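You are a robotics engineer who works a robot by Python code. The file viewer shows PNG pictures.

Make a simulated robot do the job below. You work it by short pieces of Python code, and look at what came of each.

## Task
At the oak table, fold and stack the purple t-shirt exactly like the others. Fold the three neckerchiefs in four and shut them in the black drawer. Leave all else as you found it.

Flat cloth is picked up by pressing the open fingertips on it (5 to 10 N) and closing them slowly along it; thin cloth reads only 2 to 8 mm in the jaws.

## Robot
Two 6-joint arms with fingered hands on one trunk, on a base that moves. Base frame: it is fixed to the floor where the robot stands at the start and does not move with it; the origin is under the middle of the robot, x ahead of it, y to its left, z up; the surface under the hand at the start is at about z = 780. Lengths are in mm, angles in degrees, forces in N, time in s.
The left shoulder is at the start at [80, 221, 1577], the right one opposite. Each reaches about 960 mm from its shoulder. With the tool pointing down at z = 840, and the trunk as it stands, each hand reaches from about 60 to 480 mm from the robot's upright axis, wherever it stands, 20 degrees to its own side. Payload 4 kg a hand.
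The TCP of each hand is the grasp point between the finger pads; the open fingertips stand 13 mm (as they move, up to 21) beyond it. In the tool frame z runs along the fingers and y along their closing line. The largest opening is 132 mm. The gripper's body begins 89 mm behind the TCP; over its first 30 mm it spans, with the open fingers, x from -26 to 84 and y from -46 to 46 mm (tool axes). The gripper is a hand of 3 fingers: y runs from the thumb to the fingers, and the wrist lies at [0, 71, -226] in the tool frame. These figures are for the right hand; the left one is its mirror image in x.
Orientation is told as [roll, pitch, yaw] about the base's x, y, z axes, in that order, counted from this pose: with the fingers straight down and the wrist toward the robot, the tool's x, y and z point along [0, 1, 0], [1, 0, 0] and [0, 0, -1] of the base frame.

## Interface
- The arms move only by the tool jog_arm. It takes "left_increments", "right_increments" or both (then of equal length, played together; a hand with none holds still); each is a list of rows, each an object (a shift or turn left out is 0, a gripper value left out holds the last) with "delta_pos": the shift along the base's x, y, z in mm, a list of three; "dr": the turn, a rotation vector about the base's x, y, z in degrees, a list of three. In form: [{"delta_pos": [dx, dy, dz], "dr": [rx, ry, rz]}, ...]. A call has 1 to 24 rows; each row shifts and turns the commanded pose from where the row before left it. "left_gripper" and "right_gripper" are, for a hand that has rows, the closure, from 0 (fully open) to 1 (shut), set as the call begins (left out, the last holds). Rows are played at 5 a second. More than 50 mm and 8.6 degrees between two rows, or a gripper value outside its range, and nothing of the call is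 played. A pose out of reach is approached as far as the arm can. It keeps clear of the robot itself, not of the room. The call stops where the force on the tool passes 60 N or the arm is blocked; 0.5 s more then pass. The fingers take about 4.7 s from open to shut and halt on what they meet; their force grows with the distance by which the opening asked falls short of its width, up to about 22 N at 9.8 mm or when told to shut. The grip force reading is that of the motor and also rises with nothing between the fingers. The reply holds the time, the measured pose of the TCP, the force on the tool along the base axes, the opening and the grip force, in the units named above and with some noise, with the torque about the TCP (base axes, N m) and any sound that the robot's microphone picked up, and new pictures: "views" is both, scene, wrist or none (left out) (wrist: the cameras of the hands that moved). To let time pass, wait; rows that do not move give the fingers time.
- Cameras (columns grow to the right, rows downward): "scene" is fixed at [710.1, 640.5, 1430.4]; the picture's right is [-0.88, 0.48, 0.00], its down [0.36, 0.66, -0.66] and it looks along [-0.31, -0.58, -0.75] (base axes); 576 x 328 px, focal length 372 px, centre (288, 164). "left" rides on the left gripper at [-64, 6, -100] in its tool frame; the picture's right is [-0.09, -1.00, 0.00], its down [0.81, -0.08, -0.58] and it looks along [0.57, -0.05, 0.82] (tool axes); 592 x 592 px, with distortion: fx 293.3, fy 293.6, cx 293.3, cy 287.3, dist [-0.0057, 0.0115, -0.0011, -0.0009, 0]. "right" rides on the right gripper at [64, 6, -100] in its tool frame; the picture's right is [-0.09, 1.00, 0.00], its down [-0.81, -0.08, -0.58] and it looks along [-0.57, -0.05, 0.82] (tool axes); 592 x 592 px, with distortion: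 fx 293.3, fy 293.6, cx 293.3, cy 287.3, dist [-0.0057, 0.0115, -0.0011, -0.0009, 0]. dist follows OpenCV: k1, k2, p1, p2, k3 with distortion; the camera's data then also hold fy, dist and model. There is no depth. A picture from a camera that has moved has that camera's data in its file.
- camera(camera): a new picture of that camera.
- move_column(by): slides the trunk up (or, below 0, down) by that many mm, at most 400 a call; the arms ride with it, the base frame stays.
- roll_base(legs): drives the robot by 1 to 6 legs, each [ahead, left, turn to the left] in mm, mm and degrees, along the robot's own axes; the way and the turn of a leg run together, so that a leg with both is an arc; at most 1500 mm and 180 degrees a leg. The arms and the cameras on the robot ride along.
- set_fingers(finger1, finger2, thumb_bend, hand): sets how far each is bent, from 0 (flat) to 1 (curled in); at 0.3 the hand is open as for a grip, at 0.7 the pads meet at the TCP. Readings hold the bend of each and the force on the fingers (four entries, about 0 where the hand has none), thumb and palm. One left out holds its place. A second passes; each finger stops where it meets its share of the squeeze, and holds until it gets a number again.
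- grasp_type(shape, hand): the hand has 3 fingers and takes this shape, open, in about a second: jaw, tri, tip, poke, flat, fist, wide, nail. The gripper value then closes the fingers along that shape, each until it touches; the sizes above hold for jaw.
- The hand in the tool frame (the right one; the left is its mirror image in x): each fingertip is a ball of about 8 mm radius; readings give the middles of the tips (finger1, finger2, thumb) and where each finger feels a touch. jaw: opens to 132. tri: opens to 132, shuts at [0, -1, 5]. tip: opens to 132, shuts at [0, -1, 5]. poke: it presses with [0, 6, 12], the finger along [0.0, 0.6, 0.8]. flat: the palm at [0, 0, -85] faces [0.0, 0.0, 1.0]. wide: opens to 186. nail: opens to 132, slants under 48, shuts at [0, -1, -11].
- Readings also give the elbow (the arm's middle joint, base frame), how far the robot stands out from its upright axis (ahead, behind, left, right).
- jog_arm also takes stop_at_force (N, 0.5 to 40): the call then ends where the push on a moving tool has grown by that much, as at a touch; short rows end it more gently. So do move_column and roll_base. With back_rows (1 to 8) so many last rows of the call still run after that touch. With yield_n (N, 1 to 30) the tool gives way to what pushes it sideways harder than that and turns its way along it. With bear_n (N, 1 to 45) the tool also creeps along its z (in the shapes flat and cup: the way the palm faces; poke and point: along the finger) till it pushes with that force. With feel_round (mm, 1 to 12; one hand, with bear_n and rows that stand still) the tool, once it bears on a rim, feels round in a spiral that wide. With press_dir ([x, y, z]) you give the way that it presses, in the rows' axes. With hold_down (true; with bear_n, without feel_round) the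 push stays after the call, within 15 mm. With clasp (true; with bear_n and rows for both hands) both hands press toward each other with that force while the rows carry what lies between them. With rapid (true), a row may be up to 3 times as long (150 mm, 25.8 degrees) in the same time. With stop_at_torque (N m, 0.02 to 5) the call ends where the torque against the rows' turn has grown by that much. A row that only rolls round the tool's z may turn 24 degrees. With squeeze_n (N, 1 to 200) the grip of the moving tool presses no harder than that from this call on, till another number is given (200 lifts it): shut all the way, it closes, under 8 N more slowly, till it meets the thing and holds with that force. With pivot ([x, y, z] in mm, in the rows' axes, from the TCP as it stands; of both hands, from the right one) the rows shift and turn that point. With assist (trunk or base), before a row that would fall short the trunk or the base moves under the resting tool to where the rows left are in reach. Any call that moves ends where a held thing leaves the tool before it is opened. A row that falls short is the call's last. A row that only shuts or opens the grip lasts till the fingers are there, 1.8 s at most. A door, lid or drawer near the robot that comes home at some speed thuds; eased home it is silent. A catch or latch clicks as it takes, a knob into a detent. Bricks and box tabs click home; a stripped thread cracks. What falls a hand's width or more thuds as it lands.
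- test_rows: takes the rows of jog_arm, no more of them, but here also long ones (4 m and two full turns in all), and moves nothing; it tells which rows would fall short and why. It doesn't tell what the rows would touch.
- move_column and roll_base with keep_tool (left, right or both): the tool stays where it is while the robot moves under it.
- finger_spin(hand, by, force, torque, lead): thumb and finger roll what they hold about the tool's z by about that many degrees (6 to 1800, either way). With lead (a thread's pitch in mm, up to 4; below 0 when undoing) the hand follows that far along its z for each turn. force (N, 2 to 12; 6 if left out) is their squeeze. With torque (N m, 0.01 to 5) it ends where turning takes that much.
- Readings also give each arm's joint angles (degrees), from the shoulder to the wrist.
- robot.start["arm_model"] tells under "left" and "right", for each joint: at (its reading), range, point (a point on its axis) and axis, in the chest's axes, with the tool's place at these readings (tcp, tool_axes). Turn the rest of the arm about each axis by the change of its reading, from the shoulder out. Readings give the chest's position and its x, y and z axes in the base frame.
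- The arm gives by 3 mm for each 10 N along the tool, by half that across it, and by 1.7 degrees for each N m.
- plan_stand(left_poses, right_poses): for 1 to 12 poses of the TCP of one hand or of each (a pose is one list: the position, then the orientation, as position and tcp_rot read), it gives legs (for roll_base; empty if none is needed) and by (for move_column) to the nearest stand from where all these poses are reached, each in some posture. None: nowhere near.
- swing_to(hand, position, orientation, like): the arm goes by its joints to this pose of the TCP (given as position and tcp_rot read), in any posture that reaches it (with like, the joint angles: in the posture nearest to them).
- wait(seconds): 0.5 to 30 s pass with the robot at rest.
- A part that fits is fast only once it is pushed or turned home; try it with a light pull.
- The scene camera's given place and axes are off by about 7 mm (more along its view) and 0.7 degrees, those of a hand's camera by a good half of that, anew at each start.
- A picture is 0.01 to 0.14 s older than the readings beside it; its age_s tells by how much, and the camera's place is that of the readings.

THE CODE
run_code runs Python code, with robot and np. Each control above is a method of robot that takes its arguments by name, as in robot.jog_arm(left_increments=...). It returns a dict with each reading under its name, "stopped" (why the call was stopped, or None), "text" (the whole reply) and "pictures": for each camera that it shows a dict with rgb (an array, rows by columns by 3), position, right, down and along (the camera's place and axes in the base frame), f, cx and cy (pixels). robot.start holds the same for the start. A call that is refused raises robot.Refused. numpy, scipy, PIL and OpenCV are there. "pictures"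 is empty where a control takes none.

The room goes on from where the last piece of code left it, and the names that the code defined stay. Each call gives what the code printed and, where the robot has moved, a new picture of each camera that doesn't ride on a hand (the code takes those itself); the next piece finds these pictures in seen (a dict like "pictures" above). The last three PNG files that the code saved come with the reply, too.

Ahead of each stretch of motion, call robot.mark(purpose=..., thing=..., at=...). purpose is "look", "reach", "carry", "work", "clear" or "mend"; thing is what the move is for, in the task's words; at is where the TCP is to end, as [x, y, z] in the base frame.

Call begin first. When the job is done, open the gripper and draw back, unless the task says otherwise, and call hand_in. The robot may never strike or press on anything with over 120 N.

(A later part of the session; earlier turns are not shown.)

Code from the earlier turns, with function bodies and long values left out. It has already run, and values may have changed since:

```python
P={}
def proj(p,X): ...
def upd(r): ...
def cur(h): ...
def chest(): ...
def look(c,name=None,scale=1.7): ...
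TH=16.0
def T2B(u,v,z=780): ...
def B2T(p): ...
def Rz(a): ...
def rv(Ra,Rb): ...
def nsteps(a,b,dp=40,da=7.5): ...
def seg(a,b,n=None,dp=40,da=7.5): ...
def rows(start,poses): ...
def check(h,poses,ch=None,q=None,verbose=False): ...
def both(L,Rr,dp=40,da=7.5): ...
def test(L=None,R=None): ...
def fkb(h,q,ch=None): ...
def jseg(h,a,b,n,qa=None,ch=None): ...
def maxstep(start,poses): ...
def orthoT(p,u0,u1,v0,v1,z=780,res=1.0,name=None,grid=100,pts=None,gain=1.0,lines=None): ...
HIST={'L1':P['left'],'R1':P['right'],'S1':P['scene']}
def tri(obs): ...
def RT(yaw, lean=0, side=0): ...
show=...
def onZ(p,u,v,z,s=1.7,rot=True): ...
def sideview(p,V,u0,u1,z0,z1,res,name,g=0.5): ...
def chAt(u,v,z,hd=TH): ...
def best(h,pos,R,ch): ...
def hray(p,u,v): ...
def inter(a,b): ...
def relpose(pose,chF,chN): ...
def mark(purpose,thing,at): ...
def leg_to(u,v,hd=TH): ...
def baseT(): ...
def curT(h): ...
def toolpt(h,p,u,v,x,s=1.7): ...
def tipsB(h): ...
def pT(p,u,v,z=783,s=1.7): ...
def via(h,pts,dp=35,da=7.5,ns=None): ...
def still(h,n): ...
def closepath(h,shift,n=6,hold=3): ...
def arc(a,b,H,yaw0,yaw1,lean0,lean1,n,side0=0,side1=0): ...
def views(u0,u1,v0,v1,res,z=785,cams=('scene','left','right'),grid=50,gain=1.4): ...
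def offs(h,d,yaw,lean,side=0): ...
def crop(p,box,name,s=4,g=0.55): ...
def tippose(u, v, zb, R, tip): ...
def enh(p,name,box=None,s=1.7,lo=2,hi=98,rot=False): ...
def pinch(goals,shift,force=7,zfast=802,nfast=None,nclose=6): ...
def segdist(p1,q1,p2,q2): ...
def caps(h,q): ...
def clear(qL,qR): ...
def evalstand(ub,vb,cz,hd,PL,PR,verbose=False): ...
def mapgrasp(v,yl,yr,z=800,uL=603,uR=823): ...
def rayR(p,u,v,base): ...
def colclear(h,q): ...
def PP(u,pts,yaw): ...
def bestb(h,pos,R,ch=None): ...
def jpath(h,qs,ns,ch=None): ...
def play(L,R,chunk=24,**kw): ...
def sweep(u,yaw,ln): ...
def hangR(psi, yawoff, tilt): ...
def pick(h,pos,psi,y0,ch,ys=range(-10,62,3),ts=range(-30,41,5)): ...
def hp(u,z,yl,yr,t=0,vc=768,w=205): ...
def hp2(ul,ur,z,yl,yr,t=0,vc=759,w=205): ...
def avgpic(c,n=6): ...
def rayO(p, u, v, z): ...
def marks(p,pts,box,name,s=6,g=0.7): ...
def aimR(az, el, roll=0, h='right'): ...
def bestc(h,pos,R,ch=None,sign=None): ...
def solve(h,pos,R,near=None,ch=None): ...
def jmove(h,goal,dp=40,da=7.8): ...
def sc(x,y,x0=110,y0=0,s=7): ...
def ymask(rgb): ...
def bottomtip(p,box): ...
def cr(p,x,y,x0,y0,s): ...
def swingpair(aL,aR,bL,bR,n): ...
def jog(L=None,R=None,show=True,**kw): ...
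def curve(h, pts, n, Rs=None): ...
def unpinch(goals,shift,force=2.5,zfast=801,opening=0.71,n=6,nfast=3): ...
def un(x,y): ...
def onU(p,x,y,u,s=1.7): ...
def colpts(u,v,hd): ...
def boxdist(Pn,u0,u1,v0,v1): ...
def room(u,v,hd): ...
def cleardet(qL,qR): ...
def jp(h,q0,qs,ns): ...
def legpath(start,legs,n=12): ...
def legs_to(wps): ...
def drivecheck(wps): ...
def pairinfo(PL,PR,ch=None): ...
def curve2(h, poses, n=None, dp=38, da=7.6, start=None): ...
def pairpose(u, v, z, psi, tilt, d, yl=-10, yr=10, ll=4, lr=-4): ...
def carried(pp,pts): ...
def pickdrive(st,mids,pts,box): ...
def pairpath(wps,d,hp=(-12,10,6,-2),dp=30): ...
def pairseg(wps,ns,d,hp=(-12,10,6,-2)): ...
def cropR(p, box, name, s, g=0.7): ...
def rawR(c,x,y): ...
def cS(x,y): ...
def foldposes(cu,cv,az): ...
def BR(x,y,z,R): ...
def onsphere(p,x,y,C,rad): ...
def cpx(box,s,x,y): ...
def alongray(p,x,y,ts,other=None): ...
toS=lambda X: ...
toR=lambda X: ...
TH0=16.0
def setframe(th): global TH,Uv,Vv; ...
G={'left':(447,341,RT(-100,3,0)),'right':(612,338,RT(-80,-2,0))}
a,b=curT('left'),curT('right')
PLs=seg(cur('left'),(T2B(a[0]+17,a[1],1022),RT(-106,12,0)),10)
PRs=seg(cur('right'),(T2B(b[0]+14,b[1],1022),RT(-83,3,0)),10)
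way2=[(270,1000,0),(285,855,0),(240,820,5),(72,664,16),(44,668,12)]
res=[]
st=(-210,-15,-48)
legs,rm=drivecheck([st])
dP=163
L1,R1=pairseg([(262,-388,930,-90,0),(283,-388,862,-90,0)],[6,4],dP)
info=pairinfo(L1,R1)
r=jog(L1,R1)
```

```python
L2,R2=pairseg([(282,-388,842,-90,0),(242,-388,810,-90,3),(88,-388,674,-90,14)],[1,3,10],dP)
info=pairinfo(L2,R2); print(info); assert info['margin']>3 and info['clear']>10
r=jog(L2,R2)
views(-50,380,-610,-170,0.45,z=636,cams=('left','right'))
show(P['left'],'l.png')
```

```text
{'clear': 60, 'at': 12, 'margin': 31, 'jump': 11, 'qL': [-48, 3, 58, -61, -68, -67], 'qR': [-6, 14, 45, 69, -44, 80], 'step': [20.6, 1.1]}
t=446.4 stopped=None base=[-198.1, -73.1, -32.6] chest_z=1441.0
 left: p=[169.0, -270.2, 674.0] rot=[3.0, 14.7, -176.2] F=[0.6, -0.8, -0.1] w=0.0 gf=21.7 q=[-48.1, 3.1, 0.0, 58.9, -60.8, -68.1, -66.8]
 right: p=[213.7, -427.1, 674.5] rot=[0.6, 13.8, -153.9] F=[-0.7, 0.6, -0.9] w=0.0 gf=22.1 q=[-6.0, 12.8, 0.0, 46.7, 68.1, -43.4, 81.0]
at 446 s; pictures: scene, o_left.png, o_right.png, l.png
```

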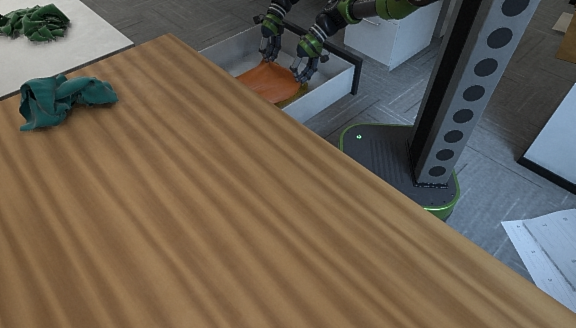

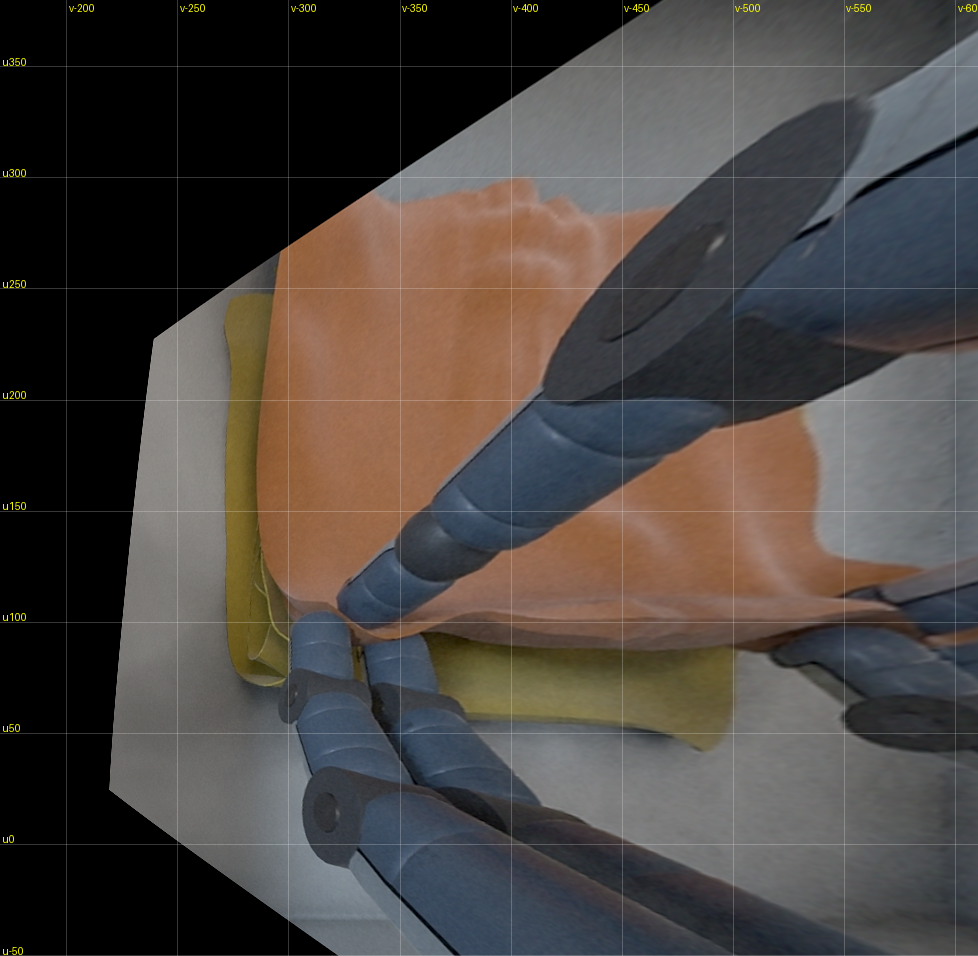

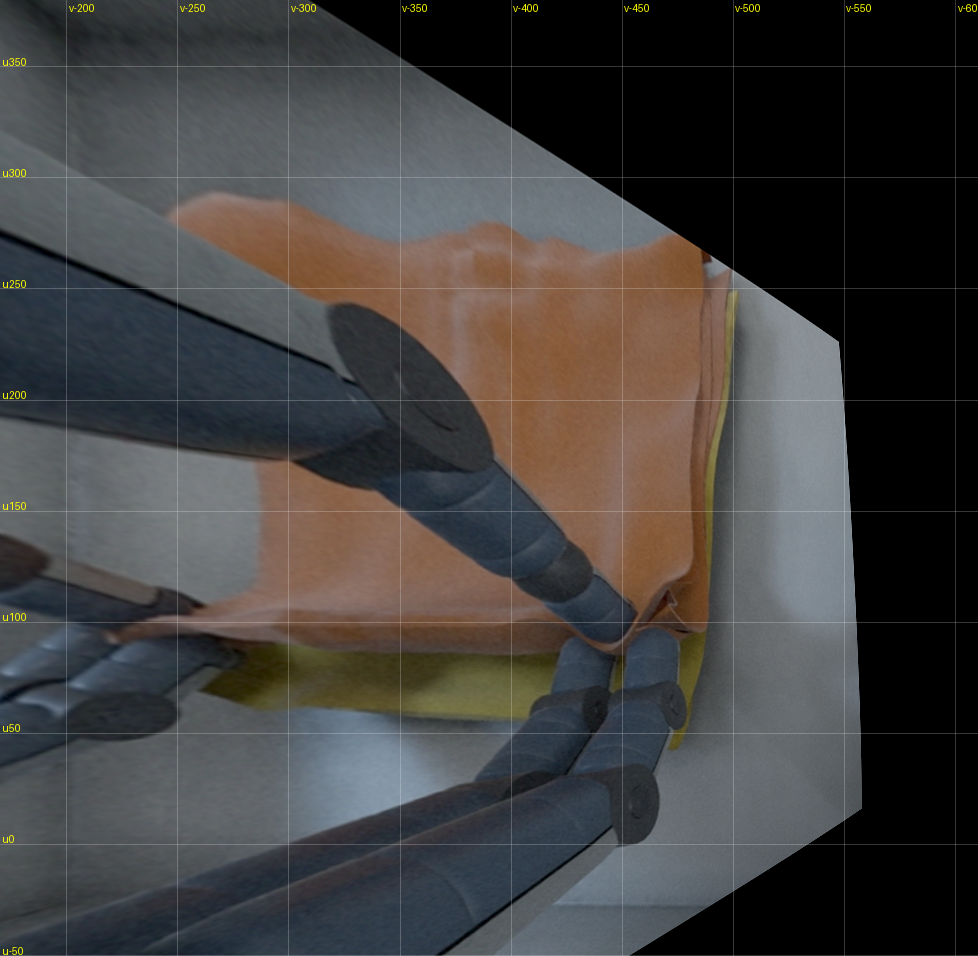

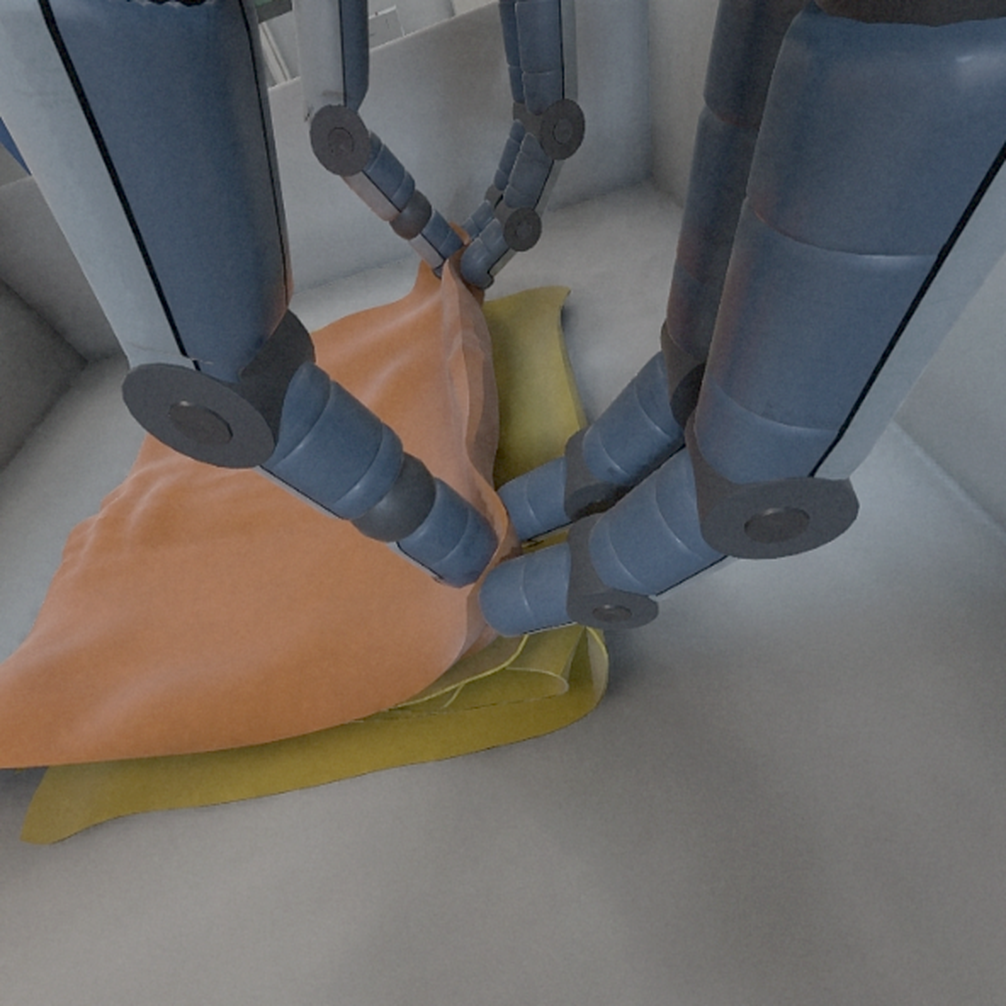

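```python
L3,R3=pairseg([(76,-388,667,-90,16)],[2],dP)
r=jog(L3,R3,show=False); assert not r['stopped']
mark('clear','orange neckerchief',T2B(150,-470,850))
L4,R4=pairseg([(62,-388,669,-90,15),(44,-388,672,-90,10)],[4,3],dP)
r=jog(L4,R4,left_gripper=0.8,right_gripper=0.8,show=False); assert not r['stopped']
L5,R5=pairseg([(48,-388,715,-90,8),(150,-388,850,-90,0)],[2,5],168)
r=jog(L5,R5,left_gripper=0.71,right_gripper=0.71)
views(-50,380,-610,-170,0.45,z=640,cams=('left','right'))
show(P['right'],'r.png',rot=False)
```

```text
t=451.1 stopped=None base=[-198.1, -73.1, -32.6] chest_z=1441.0
 left: p=[228.1, -251.0, 849.8] rot=[5.7, 1.1, -176.0] F=[0.1, -0.3, 0.4] w=39.6 gf=0.1 q=[-29.1, -5.5, 0.0, 103.5, -35.9, -76.5, -110.3]
 right: p=[274.4, -411.4, 850.5] rot=[-2.1, 0.3, -153.8] F=[-0.2, -0.4, -0.7] w=38.9 gf=0.2 q=[-14.8, 16.6, 0.0, 77.2, 30.8, -66.7, 131.1]
at 451 s; pictures: scene, o_left.png, o_right.png, r.png
```

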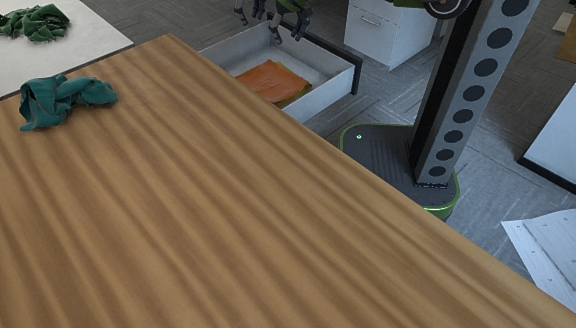

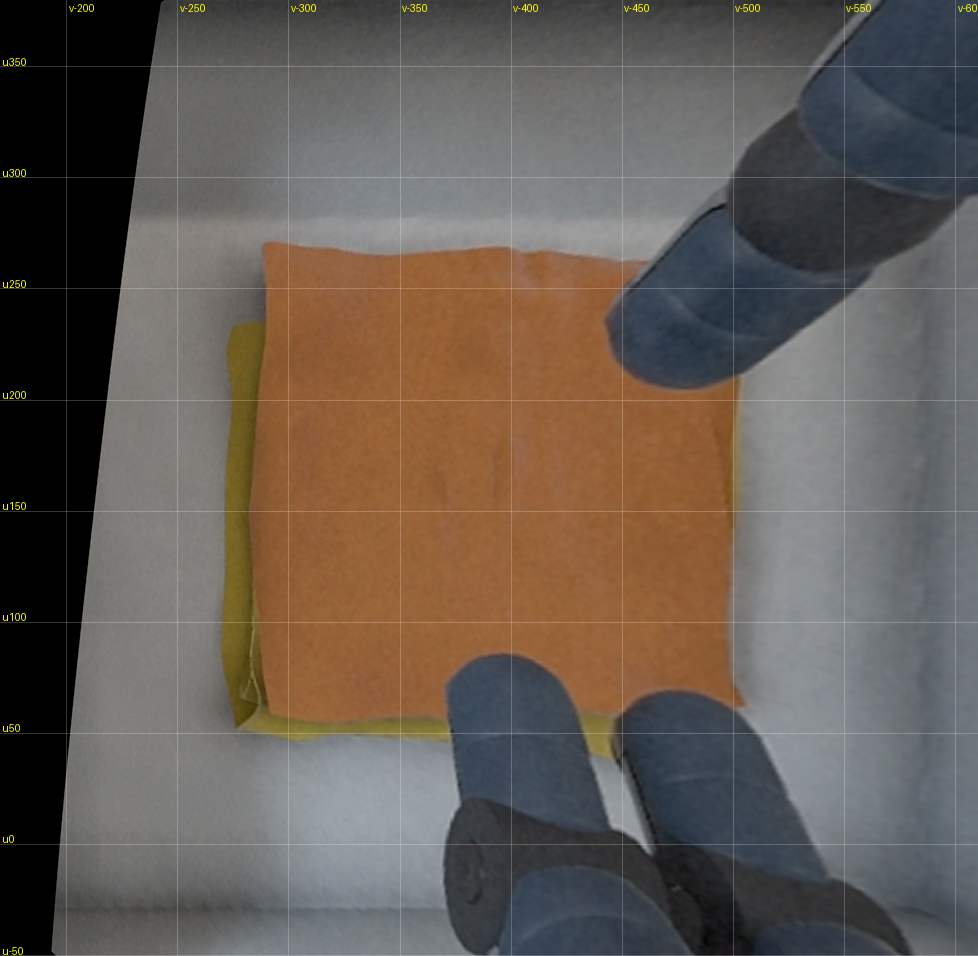

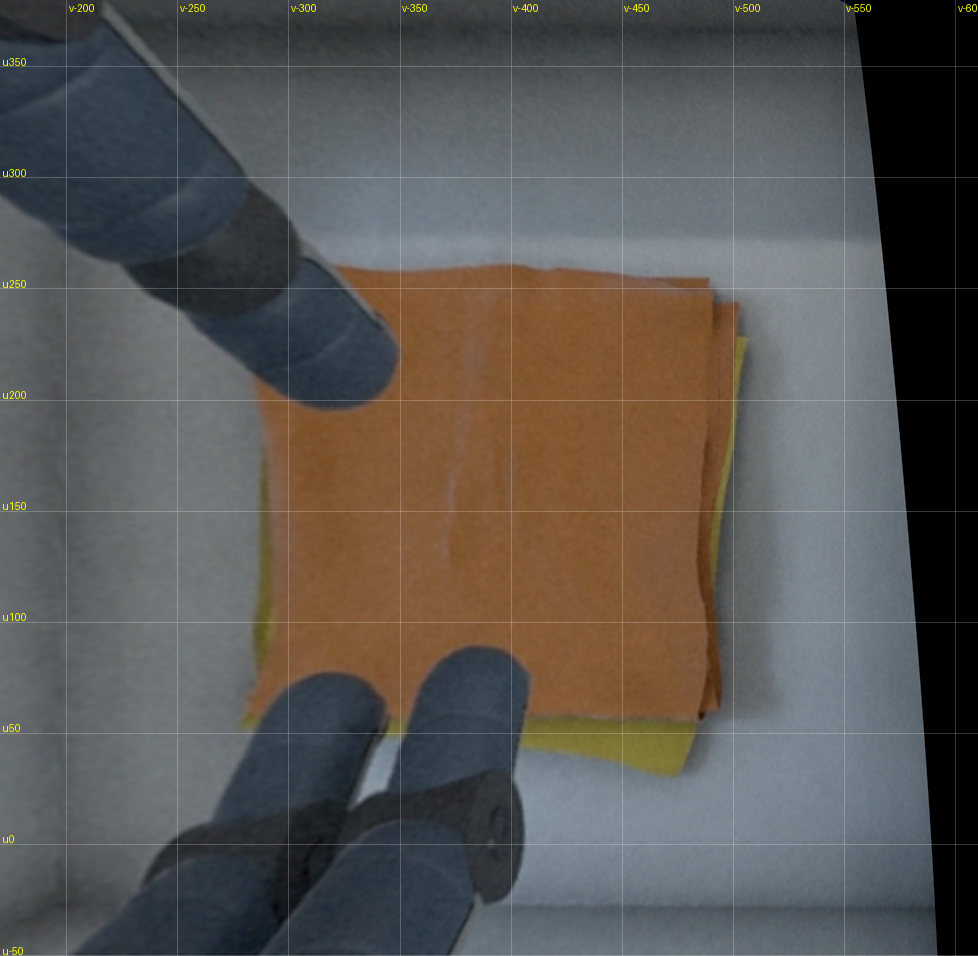

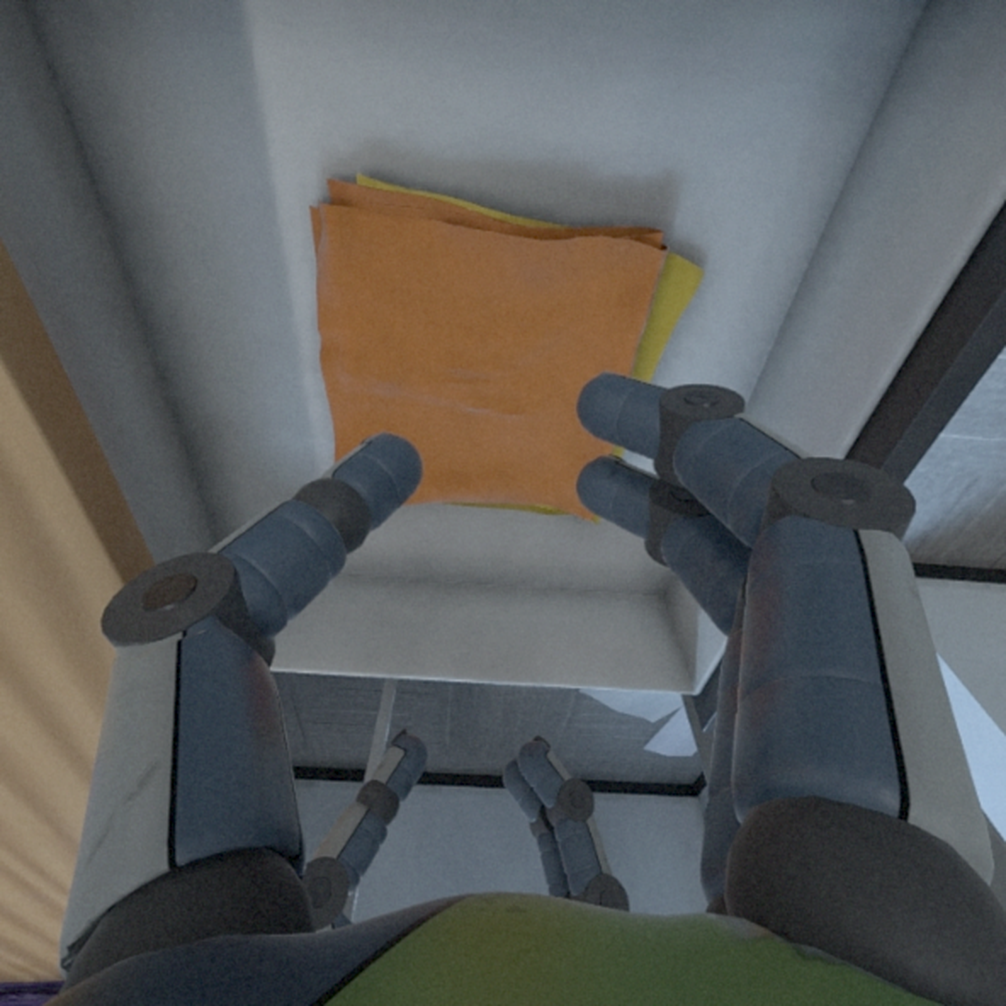

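```python
for k in HIST:
    q=proj(HIST[k],T2B(740,-550,810)); 
    if np.all(np.isfinite(q)) and 0<q[0]<590 and 0<q[1]<590: print(k,np.round(q),np.round(B2T(HIST[k]['position'])))
crop(HIST['Ro3'],(250,0,420,215),'a.png',5,0.65)
HIST['St']=avgpic('scene',10); crop(HIST['St'],(10,60,130,145),'b.png',8,0.7)
orthoT(HIST['R1'],580,900,-700,-420,z=800,res=0.33,name='c.png',gain=1.5,grid=50)
```

```text
R1 [289. 223.] [ 365. -412. 1242.]
S1 [61. 98.] [ 859.  420. 1430.]
R2 [301. 362.] [ 104. -468. 1019.]
R0 [571. 370.] [ 534. -164. 1041.]
Y_L [163. 407.] [ 8.25e+02 -1.00e+00  1.13e+03]
Lor [349. 505.] [ 182. -254.  906.]
Lor2 [332. 458.] [ 152. -116.  984.]
Rh [457. 210.] [ 150. -327.  743.]
Sd [61. 98.] [ 859.  420. 1430.]
Ld [332. 458.] [ 153. -116.  984.]
So [61. 98.] [ 859.  420. 1430.]
Lo3 [142. 325.] [ 442. -137.  995.]
Ro3 [327.  57.] [ 493. -532. 1099.]
oS1 [61. 98.] [ 859.  420. 1430.]
at 451 s; pictures: a.png, b.png, c.png
```

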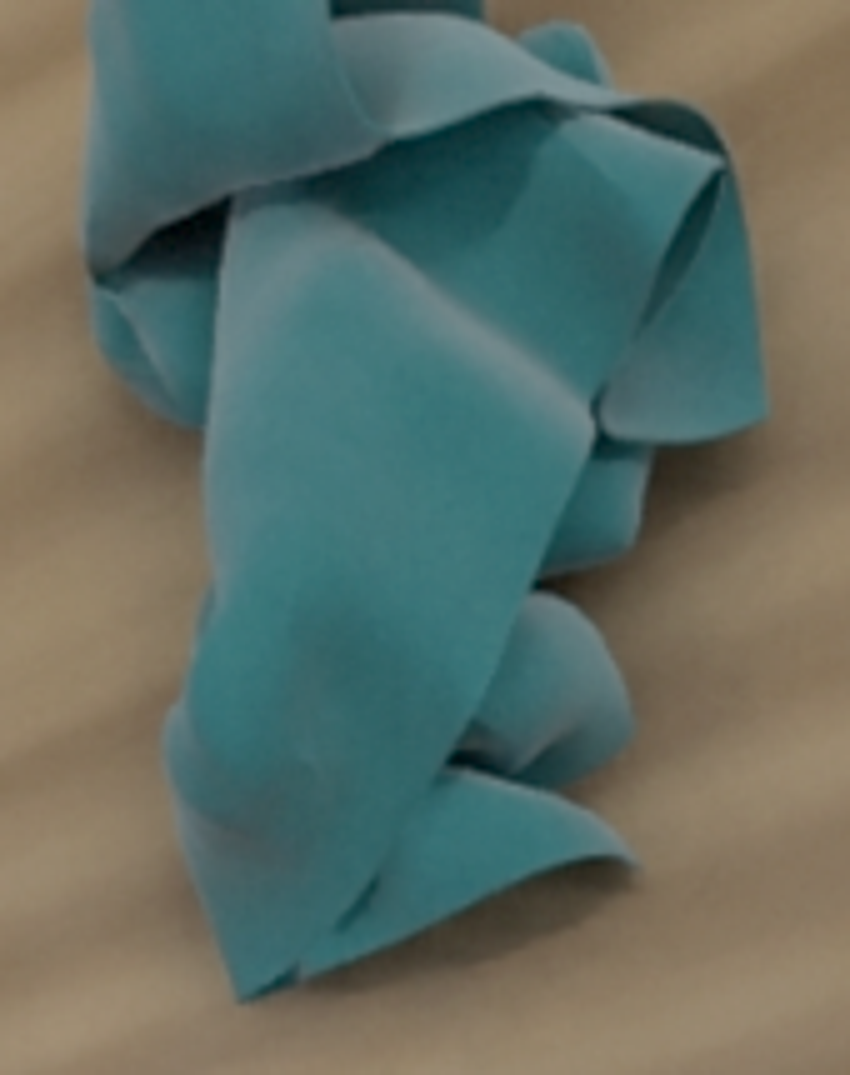

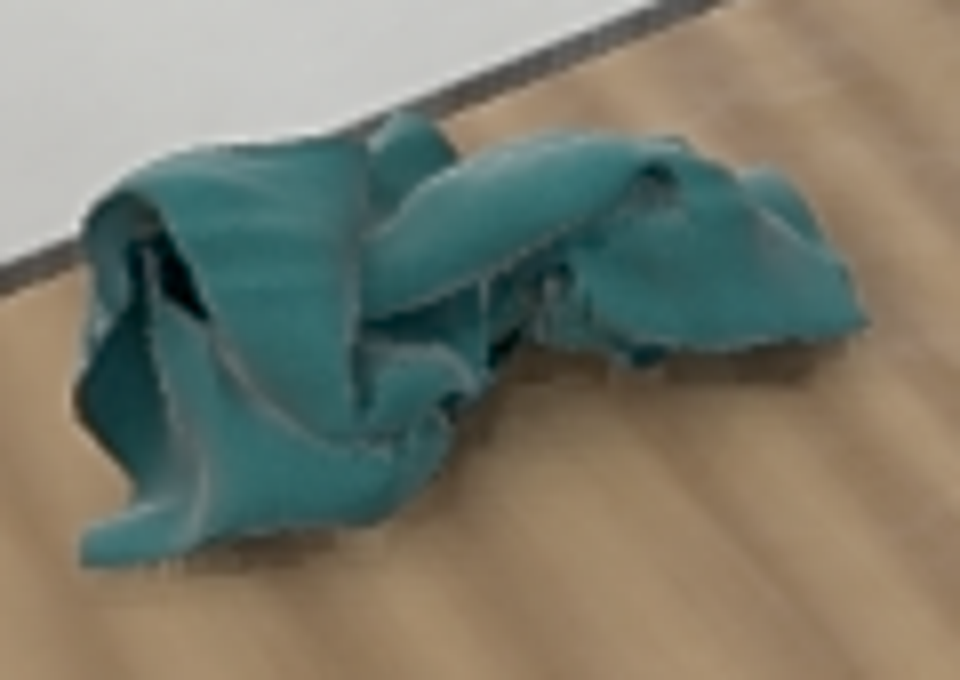

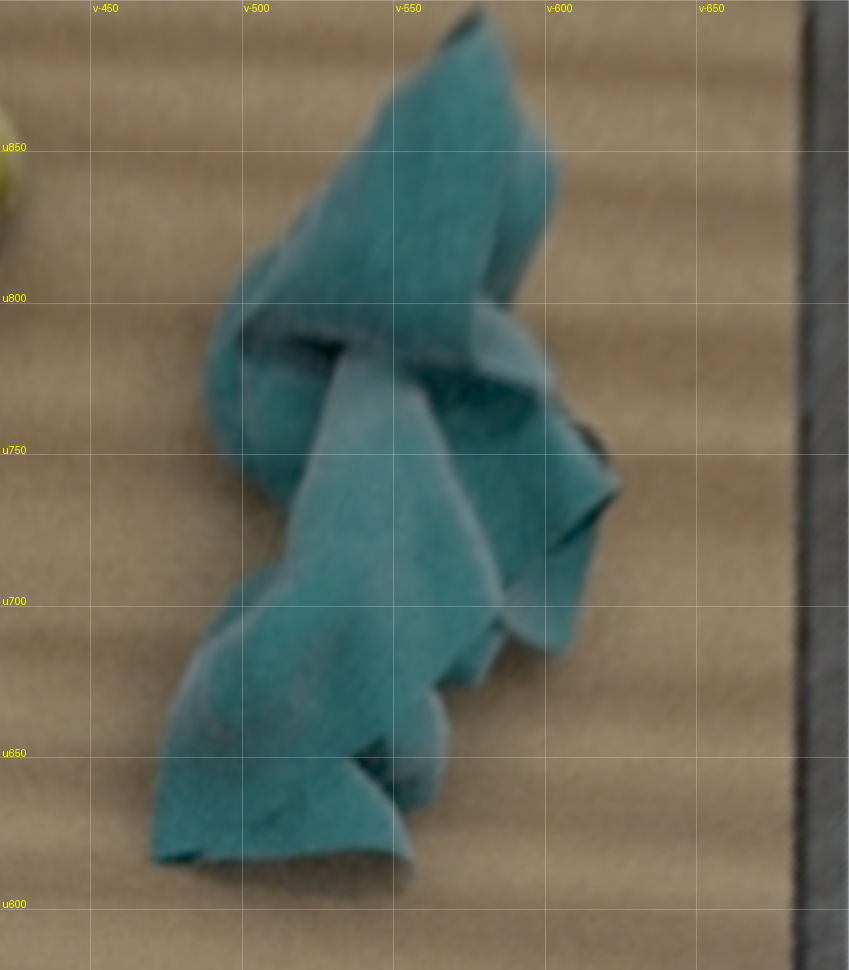

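```python
for S in [(140,-10,-20),(180,-10,-22),(200,-15,-25)]:
    ch=chAt(S[0],S[1],1441,TH+S[2]); print(S,room(*S),min(drivecheck([S])[1]))
    for (u,v,z,yaw,l) in [(625,-548,795,-153,0),(615,-540,795,-90,0),(625,-480,795,-60,0),(625,-480,795,-150,0),(600,-530,920,-130,8)]:
        q,m=best('right',T2B(u,v,z),RT(yaw,l,0),ch); print('   ',u,v,yaw,round(m),np.round(q))
S=(180,-10,-22); chF=chAt(S[0],S[1],1441,TH+S[2])
def BRs(S,x,y,z,R): Z=Rz(S[2]); return (T2B(*(Z@np.array([x,y,0.])+[S[0],S[1],z])),Z@R)
for nm,h,g in [('hang',"right",BRs(S,625,-145,1386,RT(-85,52,-15))),('hang2',"right",BRs(S,625,-100,1386,RT(-75,60,0))),('inair','left',BRs(S,600,-80,1024,aimR(-58,4,180))),('inair2','left',BRs(S,620,-60,1024,aimR(-75,4,180))),('pre','left',BRs(S,530,70,1040,aimR(-58,5,180))),('wait','left',BRs(S,500,150,960,RT(-130,25,-15)))]:
    q,m=best(h,*g,chF); print(nm,round(m),np.round(q),np.round(B2T(g[0])))
```

```text
(140, -10, -20) 58 54
    625 -548 -153 48 [ 19.  28.  50.  40. -65. 101.]
    615 -540 -90 -99 [0. 0. 0. 0. 0. 0.]
    625 -480 -60 -99 [0. 0. 0. 0. 0. 0.]
    625 -480 -150 48 [ 13.  21.  62.  38. -67. 107.]
    600 -530 -130 20 [ 22.  21.  81.  46. -95.  93.]
(180, -10, -22) 62 57
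    625 -548 -153 46 [ 19.  23.  58.  40. -69. 101.]
    615 -540 -90 18 [ 18.  39.  31.  30. -97.  47.]
    625 -480 -60 8 [   9.   38.   33.   19. -107.   28.]
    625 -480 -150 45 [ 13.  16.  69.  38. -70. 106.]
    600 -530 -130 17 [ 22.  17.  86.  46. -98.  93.]
(200, -15, -25) 63 59
    625 -548 -153 45 [ 16.  21.  61.  39. -70. 102.]
    615 -540 -90 16 [ 15.  36.  37.  30. -99.  48.]
    625 -480 -60 6 [   6.   35.   39.   19. -109.   29.]
    625 -480 -150 45 [ 10.  14.  71.  38. -70. 107.]
    600 -530 -130 16 [ 19.  16.  88.  46. -99.  93.]
hang -11 [  -7.   46.  128.   31. -126.   96.] [ 705. -379. 1386.]
hang2 0 [  -8.   41.  131.   36. -115.   94.] [ 722. -337. 1386.]
inair 53 [-24.  -2.  94. -48.  -8. -44.] [ 706. -309. 1024.]
inair2 62 [ -11.    6.   85. -100.   24.    7.] [ 732. -298. 1024.]
pre 35 [   0.  -17.  112. -114.   20.   21.] [ 698. -144. 1040.]
wait 24 [ -15.  -12.  123.  -33.  -71. -101.] [700. -58. 960.]
at 451 s; pictures: none, as the robot has not moved
```

```python
chN=chest()
gR=relpose((T2B(595,-525,925),RT(-135,8,0)),chF,chN); gL=relpose(BRs(S,540,90,980,RT(-135,30,-25)),chF,chN)
n=12; PR=curve2('right',[(B2T(gR[0]),gR[1])],n=n); PL=curve2('left',[(B2T(gL[0]),gL[1])],n=n)
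info=pairinfo(PL,PR); print(info); assert info['margin']>3 and info['clear']>20
mark('reach','teal neckerchief',T2B(620,-545,796))
r=jog(PL,PR); assert not r['stopped']
legs,rm=drivecheck([S]); assert min(rm)>40
r=upd(robot.roll_base(legs=legs)); print(r['stopped'],baseT(),curT('left'),curT('right'))
HIST['Lt']=avgpic('left',6); HIST['Rt']=avgpic('right',6)
show(HIST['Lt'],'l.png'); show(HIST['Rt'],'r.png',rot=False)
```

```text
{'clear': 84, 'at': 0, 'margin': 19, 'jump': 3, 'qL': [-19, -8, 119, -31, -67, -94], 'qR': [22, 15, 90, 46, -96, 98], 'step': [25.3, 3.0]}
t=454.1 stopped=None base=[-198.1, -73.1, -32.6] chest_z=1440.9
 left: p=[299.8, -287.4, 980.3] rot=[38.1, 1.4, -160.3] F=[-0.5, 1.0, 0.2] w=39.6 gf=0.0 q=[-19.6, -7.9, 0.0, 119.8, -31.3, -67.1, -93.8]
 right: p=[108.7, -655.0, 924.3] rot=[5.6, 6.1, -145.5] F=[-0.7, 1.1, -1.5] w=38.9 gf=0.0 q=[22.6, 14.8, 0.0, 90.4, 46.4, -96.0, 97.5]
None (array([183., -14.]), -6.1) [ 714.5 -132.9  980.4] [ 594.3 -529.6  924.6]
at 457 s; pictures: scene, l.png, r.png
```

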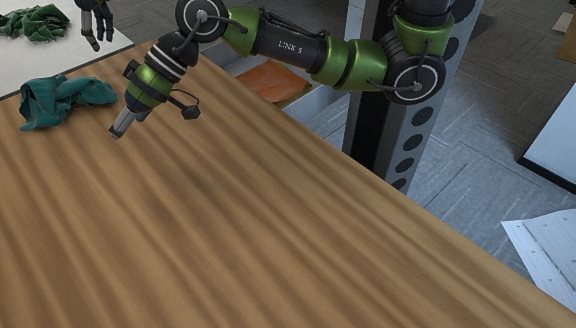

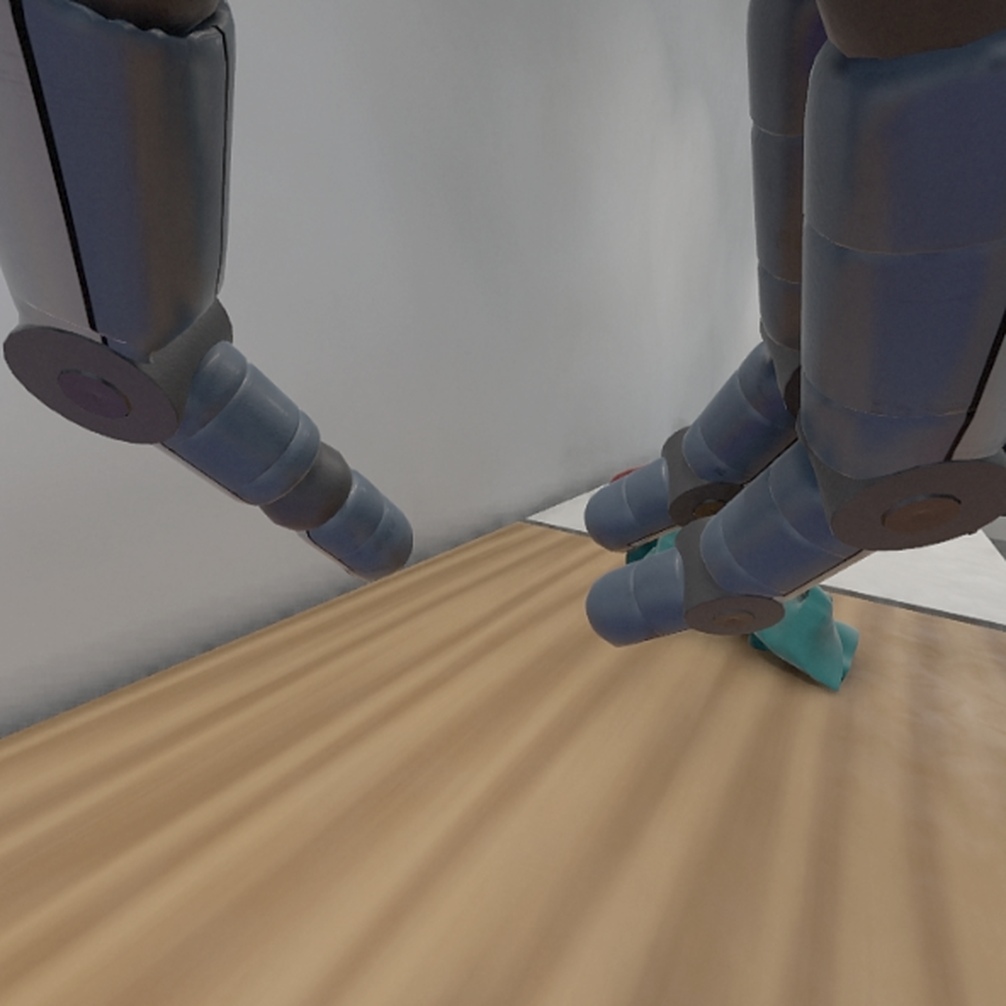

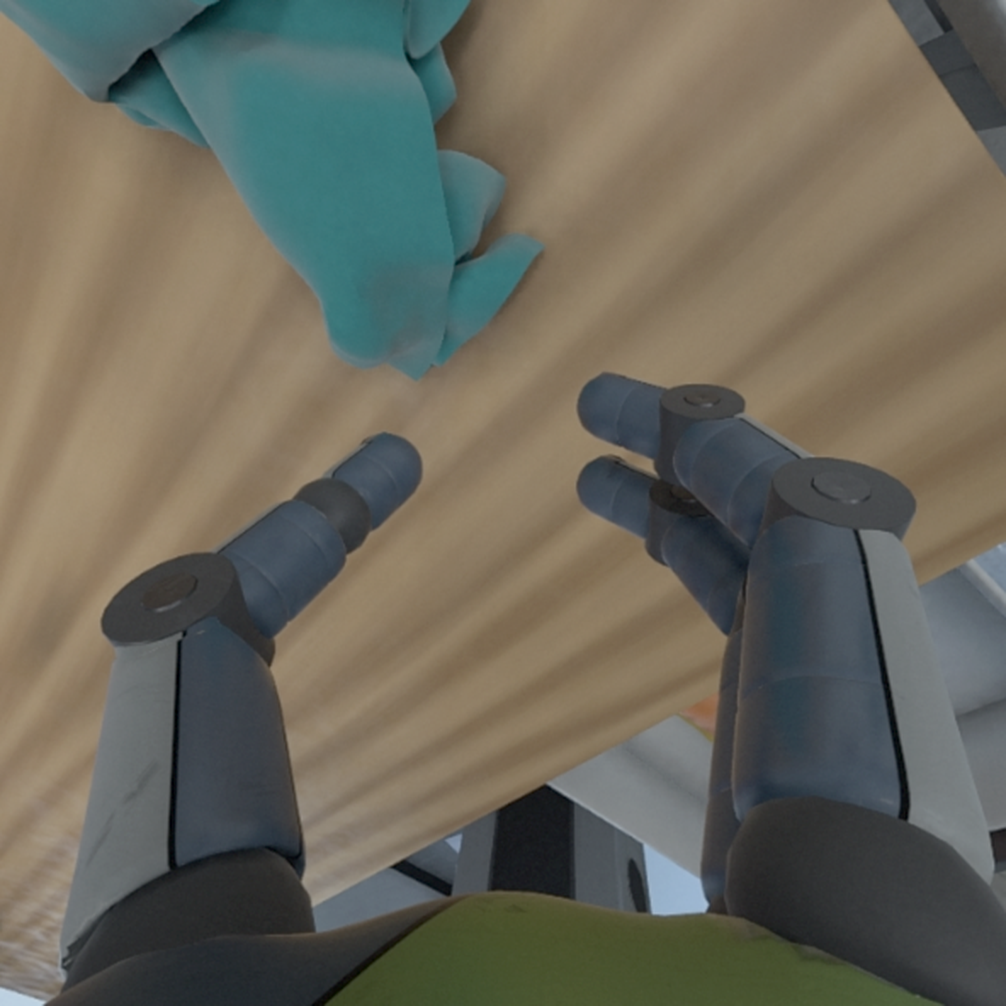

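```python
HIST['Rt']=avgpic('right',12); HIST['Lt']=avgpic('left',12)
crop(HIST['Rt'],(170,70,340,240),'a.png',6,0.7)
cT=cropR(HIST['Lt'],(730,570,890,710),'b.png',10)
cU=cropR(HIST['Lor2'],(360,140,530,280),'c.png',10)
```

```text
at 457 s; pictures: a.png, b.png, c.png
```

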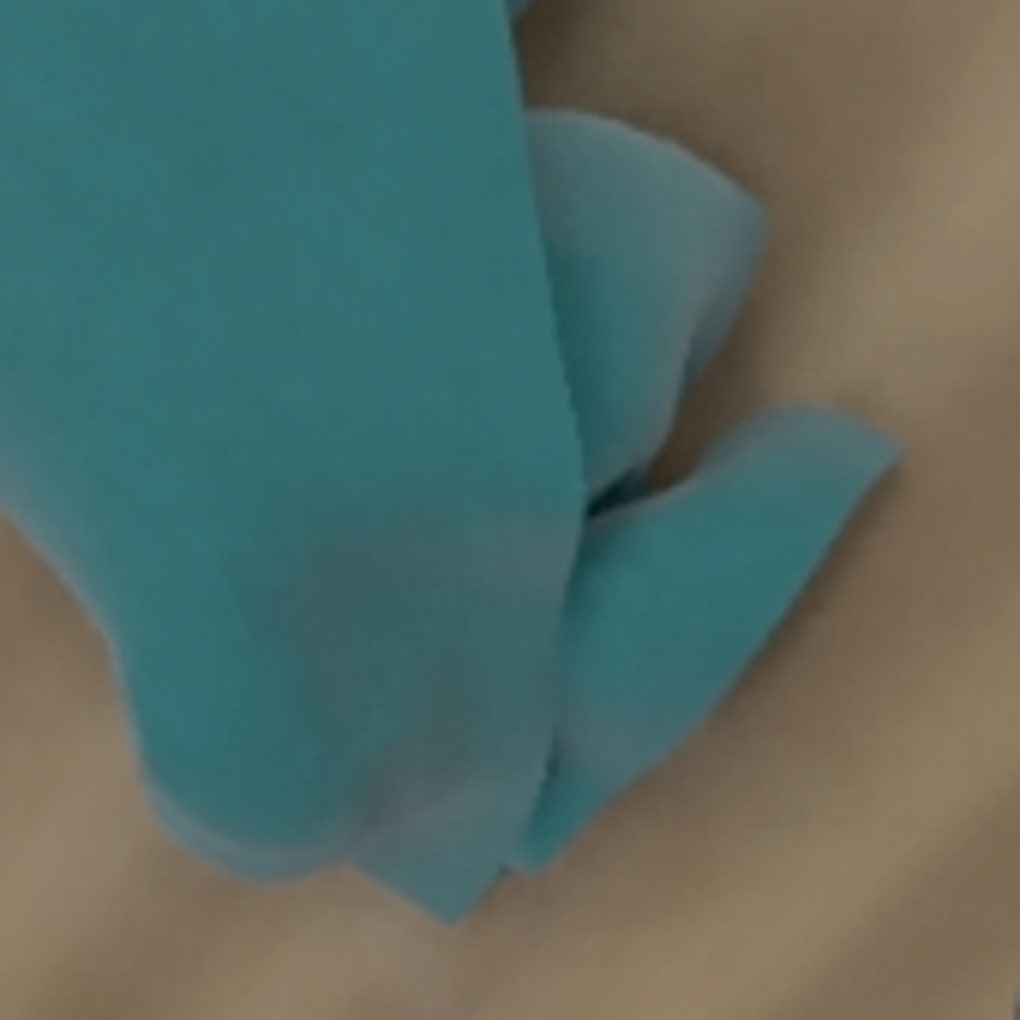

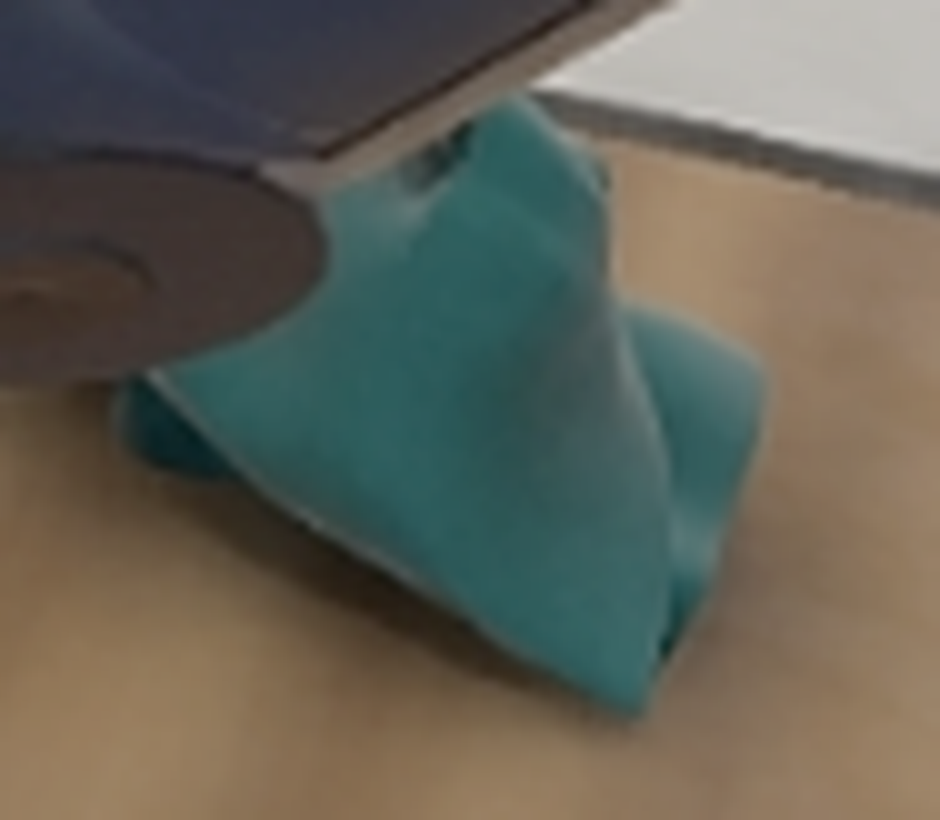

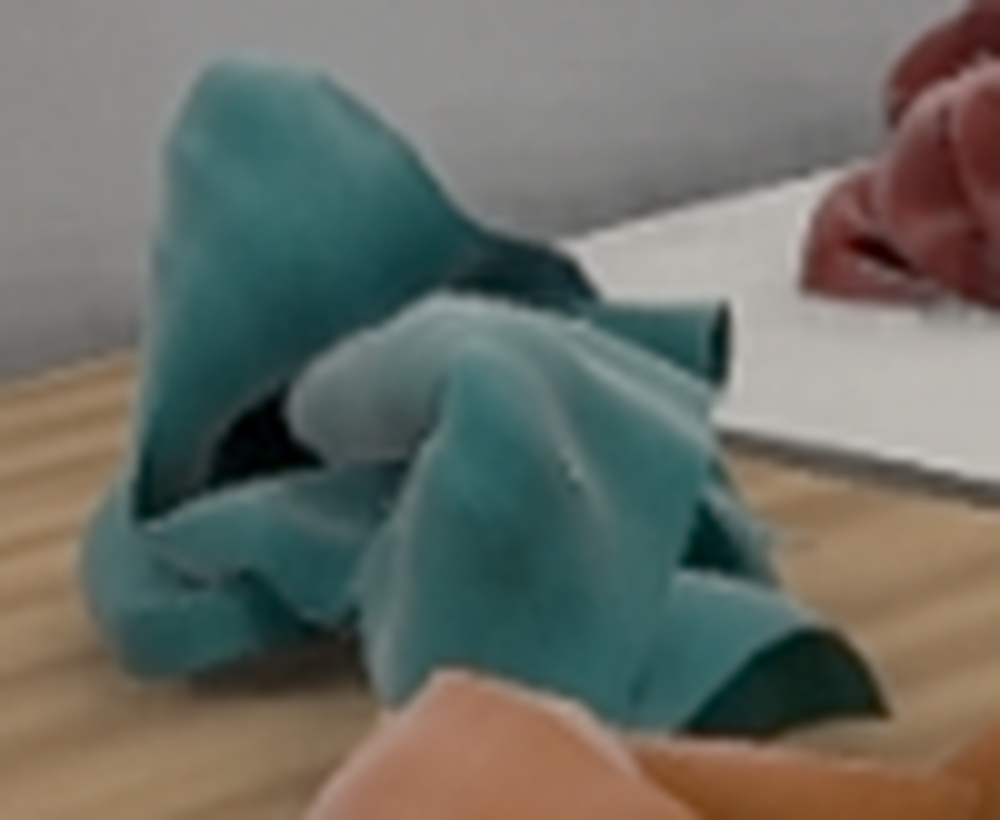

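```python
Rt,Lt,Ro3=HIST['Rt'],HIST['Lt'],HIST['Ro3']; St=HIST['St']
a_=lambda x,y:cpx((170,70),6,x,y); o_=lambda x,y:cpx((250,0),5,x,y); s_=lambda x,y:cpx((10,60),8,x,y)
for nm,obs in [('A',[(Rt,*a_(453,925),1),(Lt,*rawR(cT,640,716),1),(Ro3,*o_(240,1000),1)]),('A2',[(Rt,*a_(453,925),1),(Ro3,*o_(240,1000),1)]),('second end',[(Rt,*a_(538,870),1),(Ro3,*o_(300,980),1)]),('B',[(Rt,*a_(903,452),1),(Ro3,*o_(640,870),1)]),('junction',[(Rt,*a_(585,518),1),(Ro3,*o_(448,767),1)])]:
    X,e=tri(obs); print(nm,np.round(B2T(X),1),e)
# edge Ea: intersect the left camera's rays with the surface swept by the edge in the Ro3 view
def edge3d(pA,ptsA,pB,ptsB):
    out=[]; B=np.array(ptsB,float); B=np.array([B[i]+(B[i+1]-B[i])*t for i in range(len(B)-1) for t in np.linspace(0,1,30)])
    for q in ptsA:
        c=[tri([(pA,*q,1),(pB,*b,1)]) for b in B]; X,e=min(c,key=lambda t:t[1][0]); out.append((np.round(B2T(X)).tolist(),float(e[0])))
    return out
print(edge3d(Lt,[rawR(cT,*q) for q in [(540,665),(440,598),(320,525),(240,470),(155,378)]],Ro3,[o_(*q) for q in [(240,1000),(205,900),(178,820),(165,740),(175,705)]]))
print([pT(Rt,*a_(*q),z,1).tolist() for q,z in [((453,925),783),((350,865),790),((505,868),788),((550,765),797)]])
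```

```text
A [ 622.9 -472.1  782.1] [np.float64(0.4), np.float64(2.0), np.float64(1.7)]
A2 [ 623.3 -473.2  785.1] [np.float64(0.1), np.float64(0.1)]
second end [ 619.3 -489.2  790.6] [np.float64(1.3), np.float64(1.3)]
B [ 615.2 -561.6  785.6] [np.float64(0.1), np.float64(0.1)]
junction [ 639.9 -533.2  810. ] [np.float64(1.6), np.float64(1.6)]
[([633.0, -473.0, 784.0], 0.2), ([646.0, -473.0, 789.0], 0.0), ([661.0, -473.0, 794.0], 0.1), ([673.0, -476.0, 798.0], 0.0), ([685.0, -482.0, 804.0], 1.6)]
[[623.3, -472.4, 783.0], [639.4, -472.7, 790.0], [622.4, -486.4, 788.0], [625.8, -505.1, 797.0]]
at 457 s; pictures: none, as the robot has not moved
```

```python
import inspect
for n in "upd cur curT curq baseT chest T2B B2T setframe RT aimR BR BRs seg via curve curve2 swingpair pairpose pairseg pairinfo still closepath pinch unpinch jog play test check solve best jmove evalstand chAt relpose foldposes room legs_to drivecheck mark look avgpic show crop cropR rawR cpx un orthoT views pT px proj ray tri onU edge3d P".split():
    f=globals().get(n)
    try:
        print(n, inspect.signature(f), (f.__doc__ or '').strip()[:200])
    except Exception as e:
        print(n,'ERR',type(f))
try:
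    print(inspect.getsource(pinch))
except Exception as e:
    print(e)
```

```text
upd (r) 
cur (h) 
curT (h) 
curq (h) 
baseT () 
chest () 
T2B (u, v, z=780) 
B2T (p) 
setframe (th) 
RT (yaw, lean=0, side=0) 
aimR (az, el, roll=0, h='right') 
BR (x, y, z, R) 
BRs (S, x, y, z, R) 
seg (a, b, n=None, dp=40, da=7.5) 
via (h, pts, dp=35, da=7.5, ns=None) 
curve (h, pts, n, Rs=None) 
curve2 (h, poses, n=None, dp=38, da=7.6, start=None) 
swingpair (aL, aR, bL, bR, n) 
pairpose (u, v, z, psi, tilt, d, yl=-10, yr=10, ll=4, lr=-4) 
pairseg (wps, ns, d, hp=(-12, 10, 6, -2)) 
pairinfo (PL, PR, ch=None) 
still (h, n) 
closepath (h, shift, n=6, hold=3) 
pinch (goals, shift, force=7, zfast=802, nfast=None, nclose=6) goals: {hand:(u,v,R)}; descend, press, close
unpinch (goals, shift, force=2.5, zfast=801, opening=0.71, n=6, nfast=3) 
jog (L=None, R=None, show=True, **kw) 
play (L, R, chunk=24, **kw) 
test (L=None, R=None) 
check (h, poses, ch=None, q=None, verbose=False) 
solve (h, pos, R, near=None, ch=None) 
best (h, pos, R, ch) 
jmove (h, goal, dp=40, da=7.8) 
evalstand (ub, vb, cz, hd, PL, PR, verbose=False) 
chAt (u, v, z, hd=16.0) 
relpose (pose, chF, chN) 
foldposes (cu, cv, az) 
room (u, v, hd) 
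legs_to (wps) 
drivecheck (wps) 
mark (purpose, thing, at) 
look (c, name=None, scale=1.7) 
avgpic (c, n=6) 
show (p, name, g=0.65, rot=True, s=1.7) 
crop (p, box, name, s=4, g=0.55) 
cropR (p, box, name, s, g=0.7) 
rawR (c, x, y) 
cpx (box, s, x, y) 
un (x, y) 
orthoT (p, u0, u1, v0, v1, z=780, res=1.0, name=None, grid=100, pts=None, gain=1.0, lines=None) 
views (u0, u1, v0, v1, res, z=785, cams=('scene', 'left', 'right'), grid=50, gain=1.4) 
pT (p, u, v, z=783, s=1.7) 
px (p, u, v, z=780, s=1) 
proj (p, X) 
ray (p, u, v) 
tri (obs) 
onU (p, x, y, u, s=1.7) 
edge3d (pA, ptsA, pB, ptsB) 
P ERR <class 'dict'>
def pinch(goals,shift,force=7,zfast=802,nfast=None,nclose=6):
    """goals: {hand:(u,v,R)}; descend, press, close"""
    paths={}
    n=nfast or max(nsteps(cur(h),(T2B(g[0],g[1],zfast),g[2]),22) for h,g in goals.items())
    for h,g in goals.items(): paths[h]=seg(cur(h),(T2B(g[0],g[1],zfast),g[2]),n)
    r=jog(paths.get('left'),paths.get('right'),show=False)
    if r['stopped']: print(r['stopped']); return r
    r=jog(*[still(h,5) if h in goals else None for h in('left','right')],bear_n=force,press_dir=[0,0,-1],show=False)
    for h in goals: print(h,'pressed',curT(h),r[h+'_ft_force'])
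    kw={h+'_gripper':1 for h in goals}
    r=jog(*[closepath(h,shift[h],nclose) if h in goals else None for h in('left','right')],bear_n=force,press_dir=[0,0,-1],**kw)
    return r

at 457 s; pictures: none, as the robot has not moved
```

```python
R0=avgpic('right'); L0=avgpic('left'); S0=avgpic('scene')
show(R0,'r.png'); show(L0,'l.png'); show(S0,'s.png',rot=False,s=2)
print(curT('right'),curT('left'),baseT(),chest())
```

```text
Traceback (most recent call last):
  File "code191", line 4, in <module>
    print(curT('right'),curT('left'),baseT(),chest())
          ~~~~^^^^^^^^^
  File "code21", line 8, in curT
    def curT(h): return np.round(B2T(cur(h)[0]),1)
                                     ~~~^^^
  File "code5", line 7, in cur
    def cur(h): return np.array(ST[h+'_position'],float), rpy2R(ST[h+'_tcp_rot'])
                                                          ~~~~~^^^^^^^^^^^^^^^^^^
  File "code3", line 6, in rpy2R
    def rpy2R(rpy): return Rot.from_euler('xyz',rpy,degrees=True).as_matrix()@R0
                           ~~~~~~~~~~~~~~~~~~~~~~~~~~~~~~~~~~~~~~~~~~~~~~~~~~^~~
ValueError: matmul: Input operand 1 does not have enough dimensions (has 0, gufunc core with signature (n?,k),(k,m?)->(n?,m?) requires 1)
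at 457 s; pictures: r.png, l.png, s.png
```

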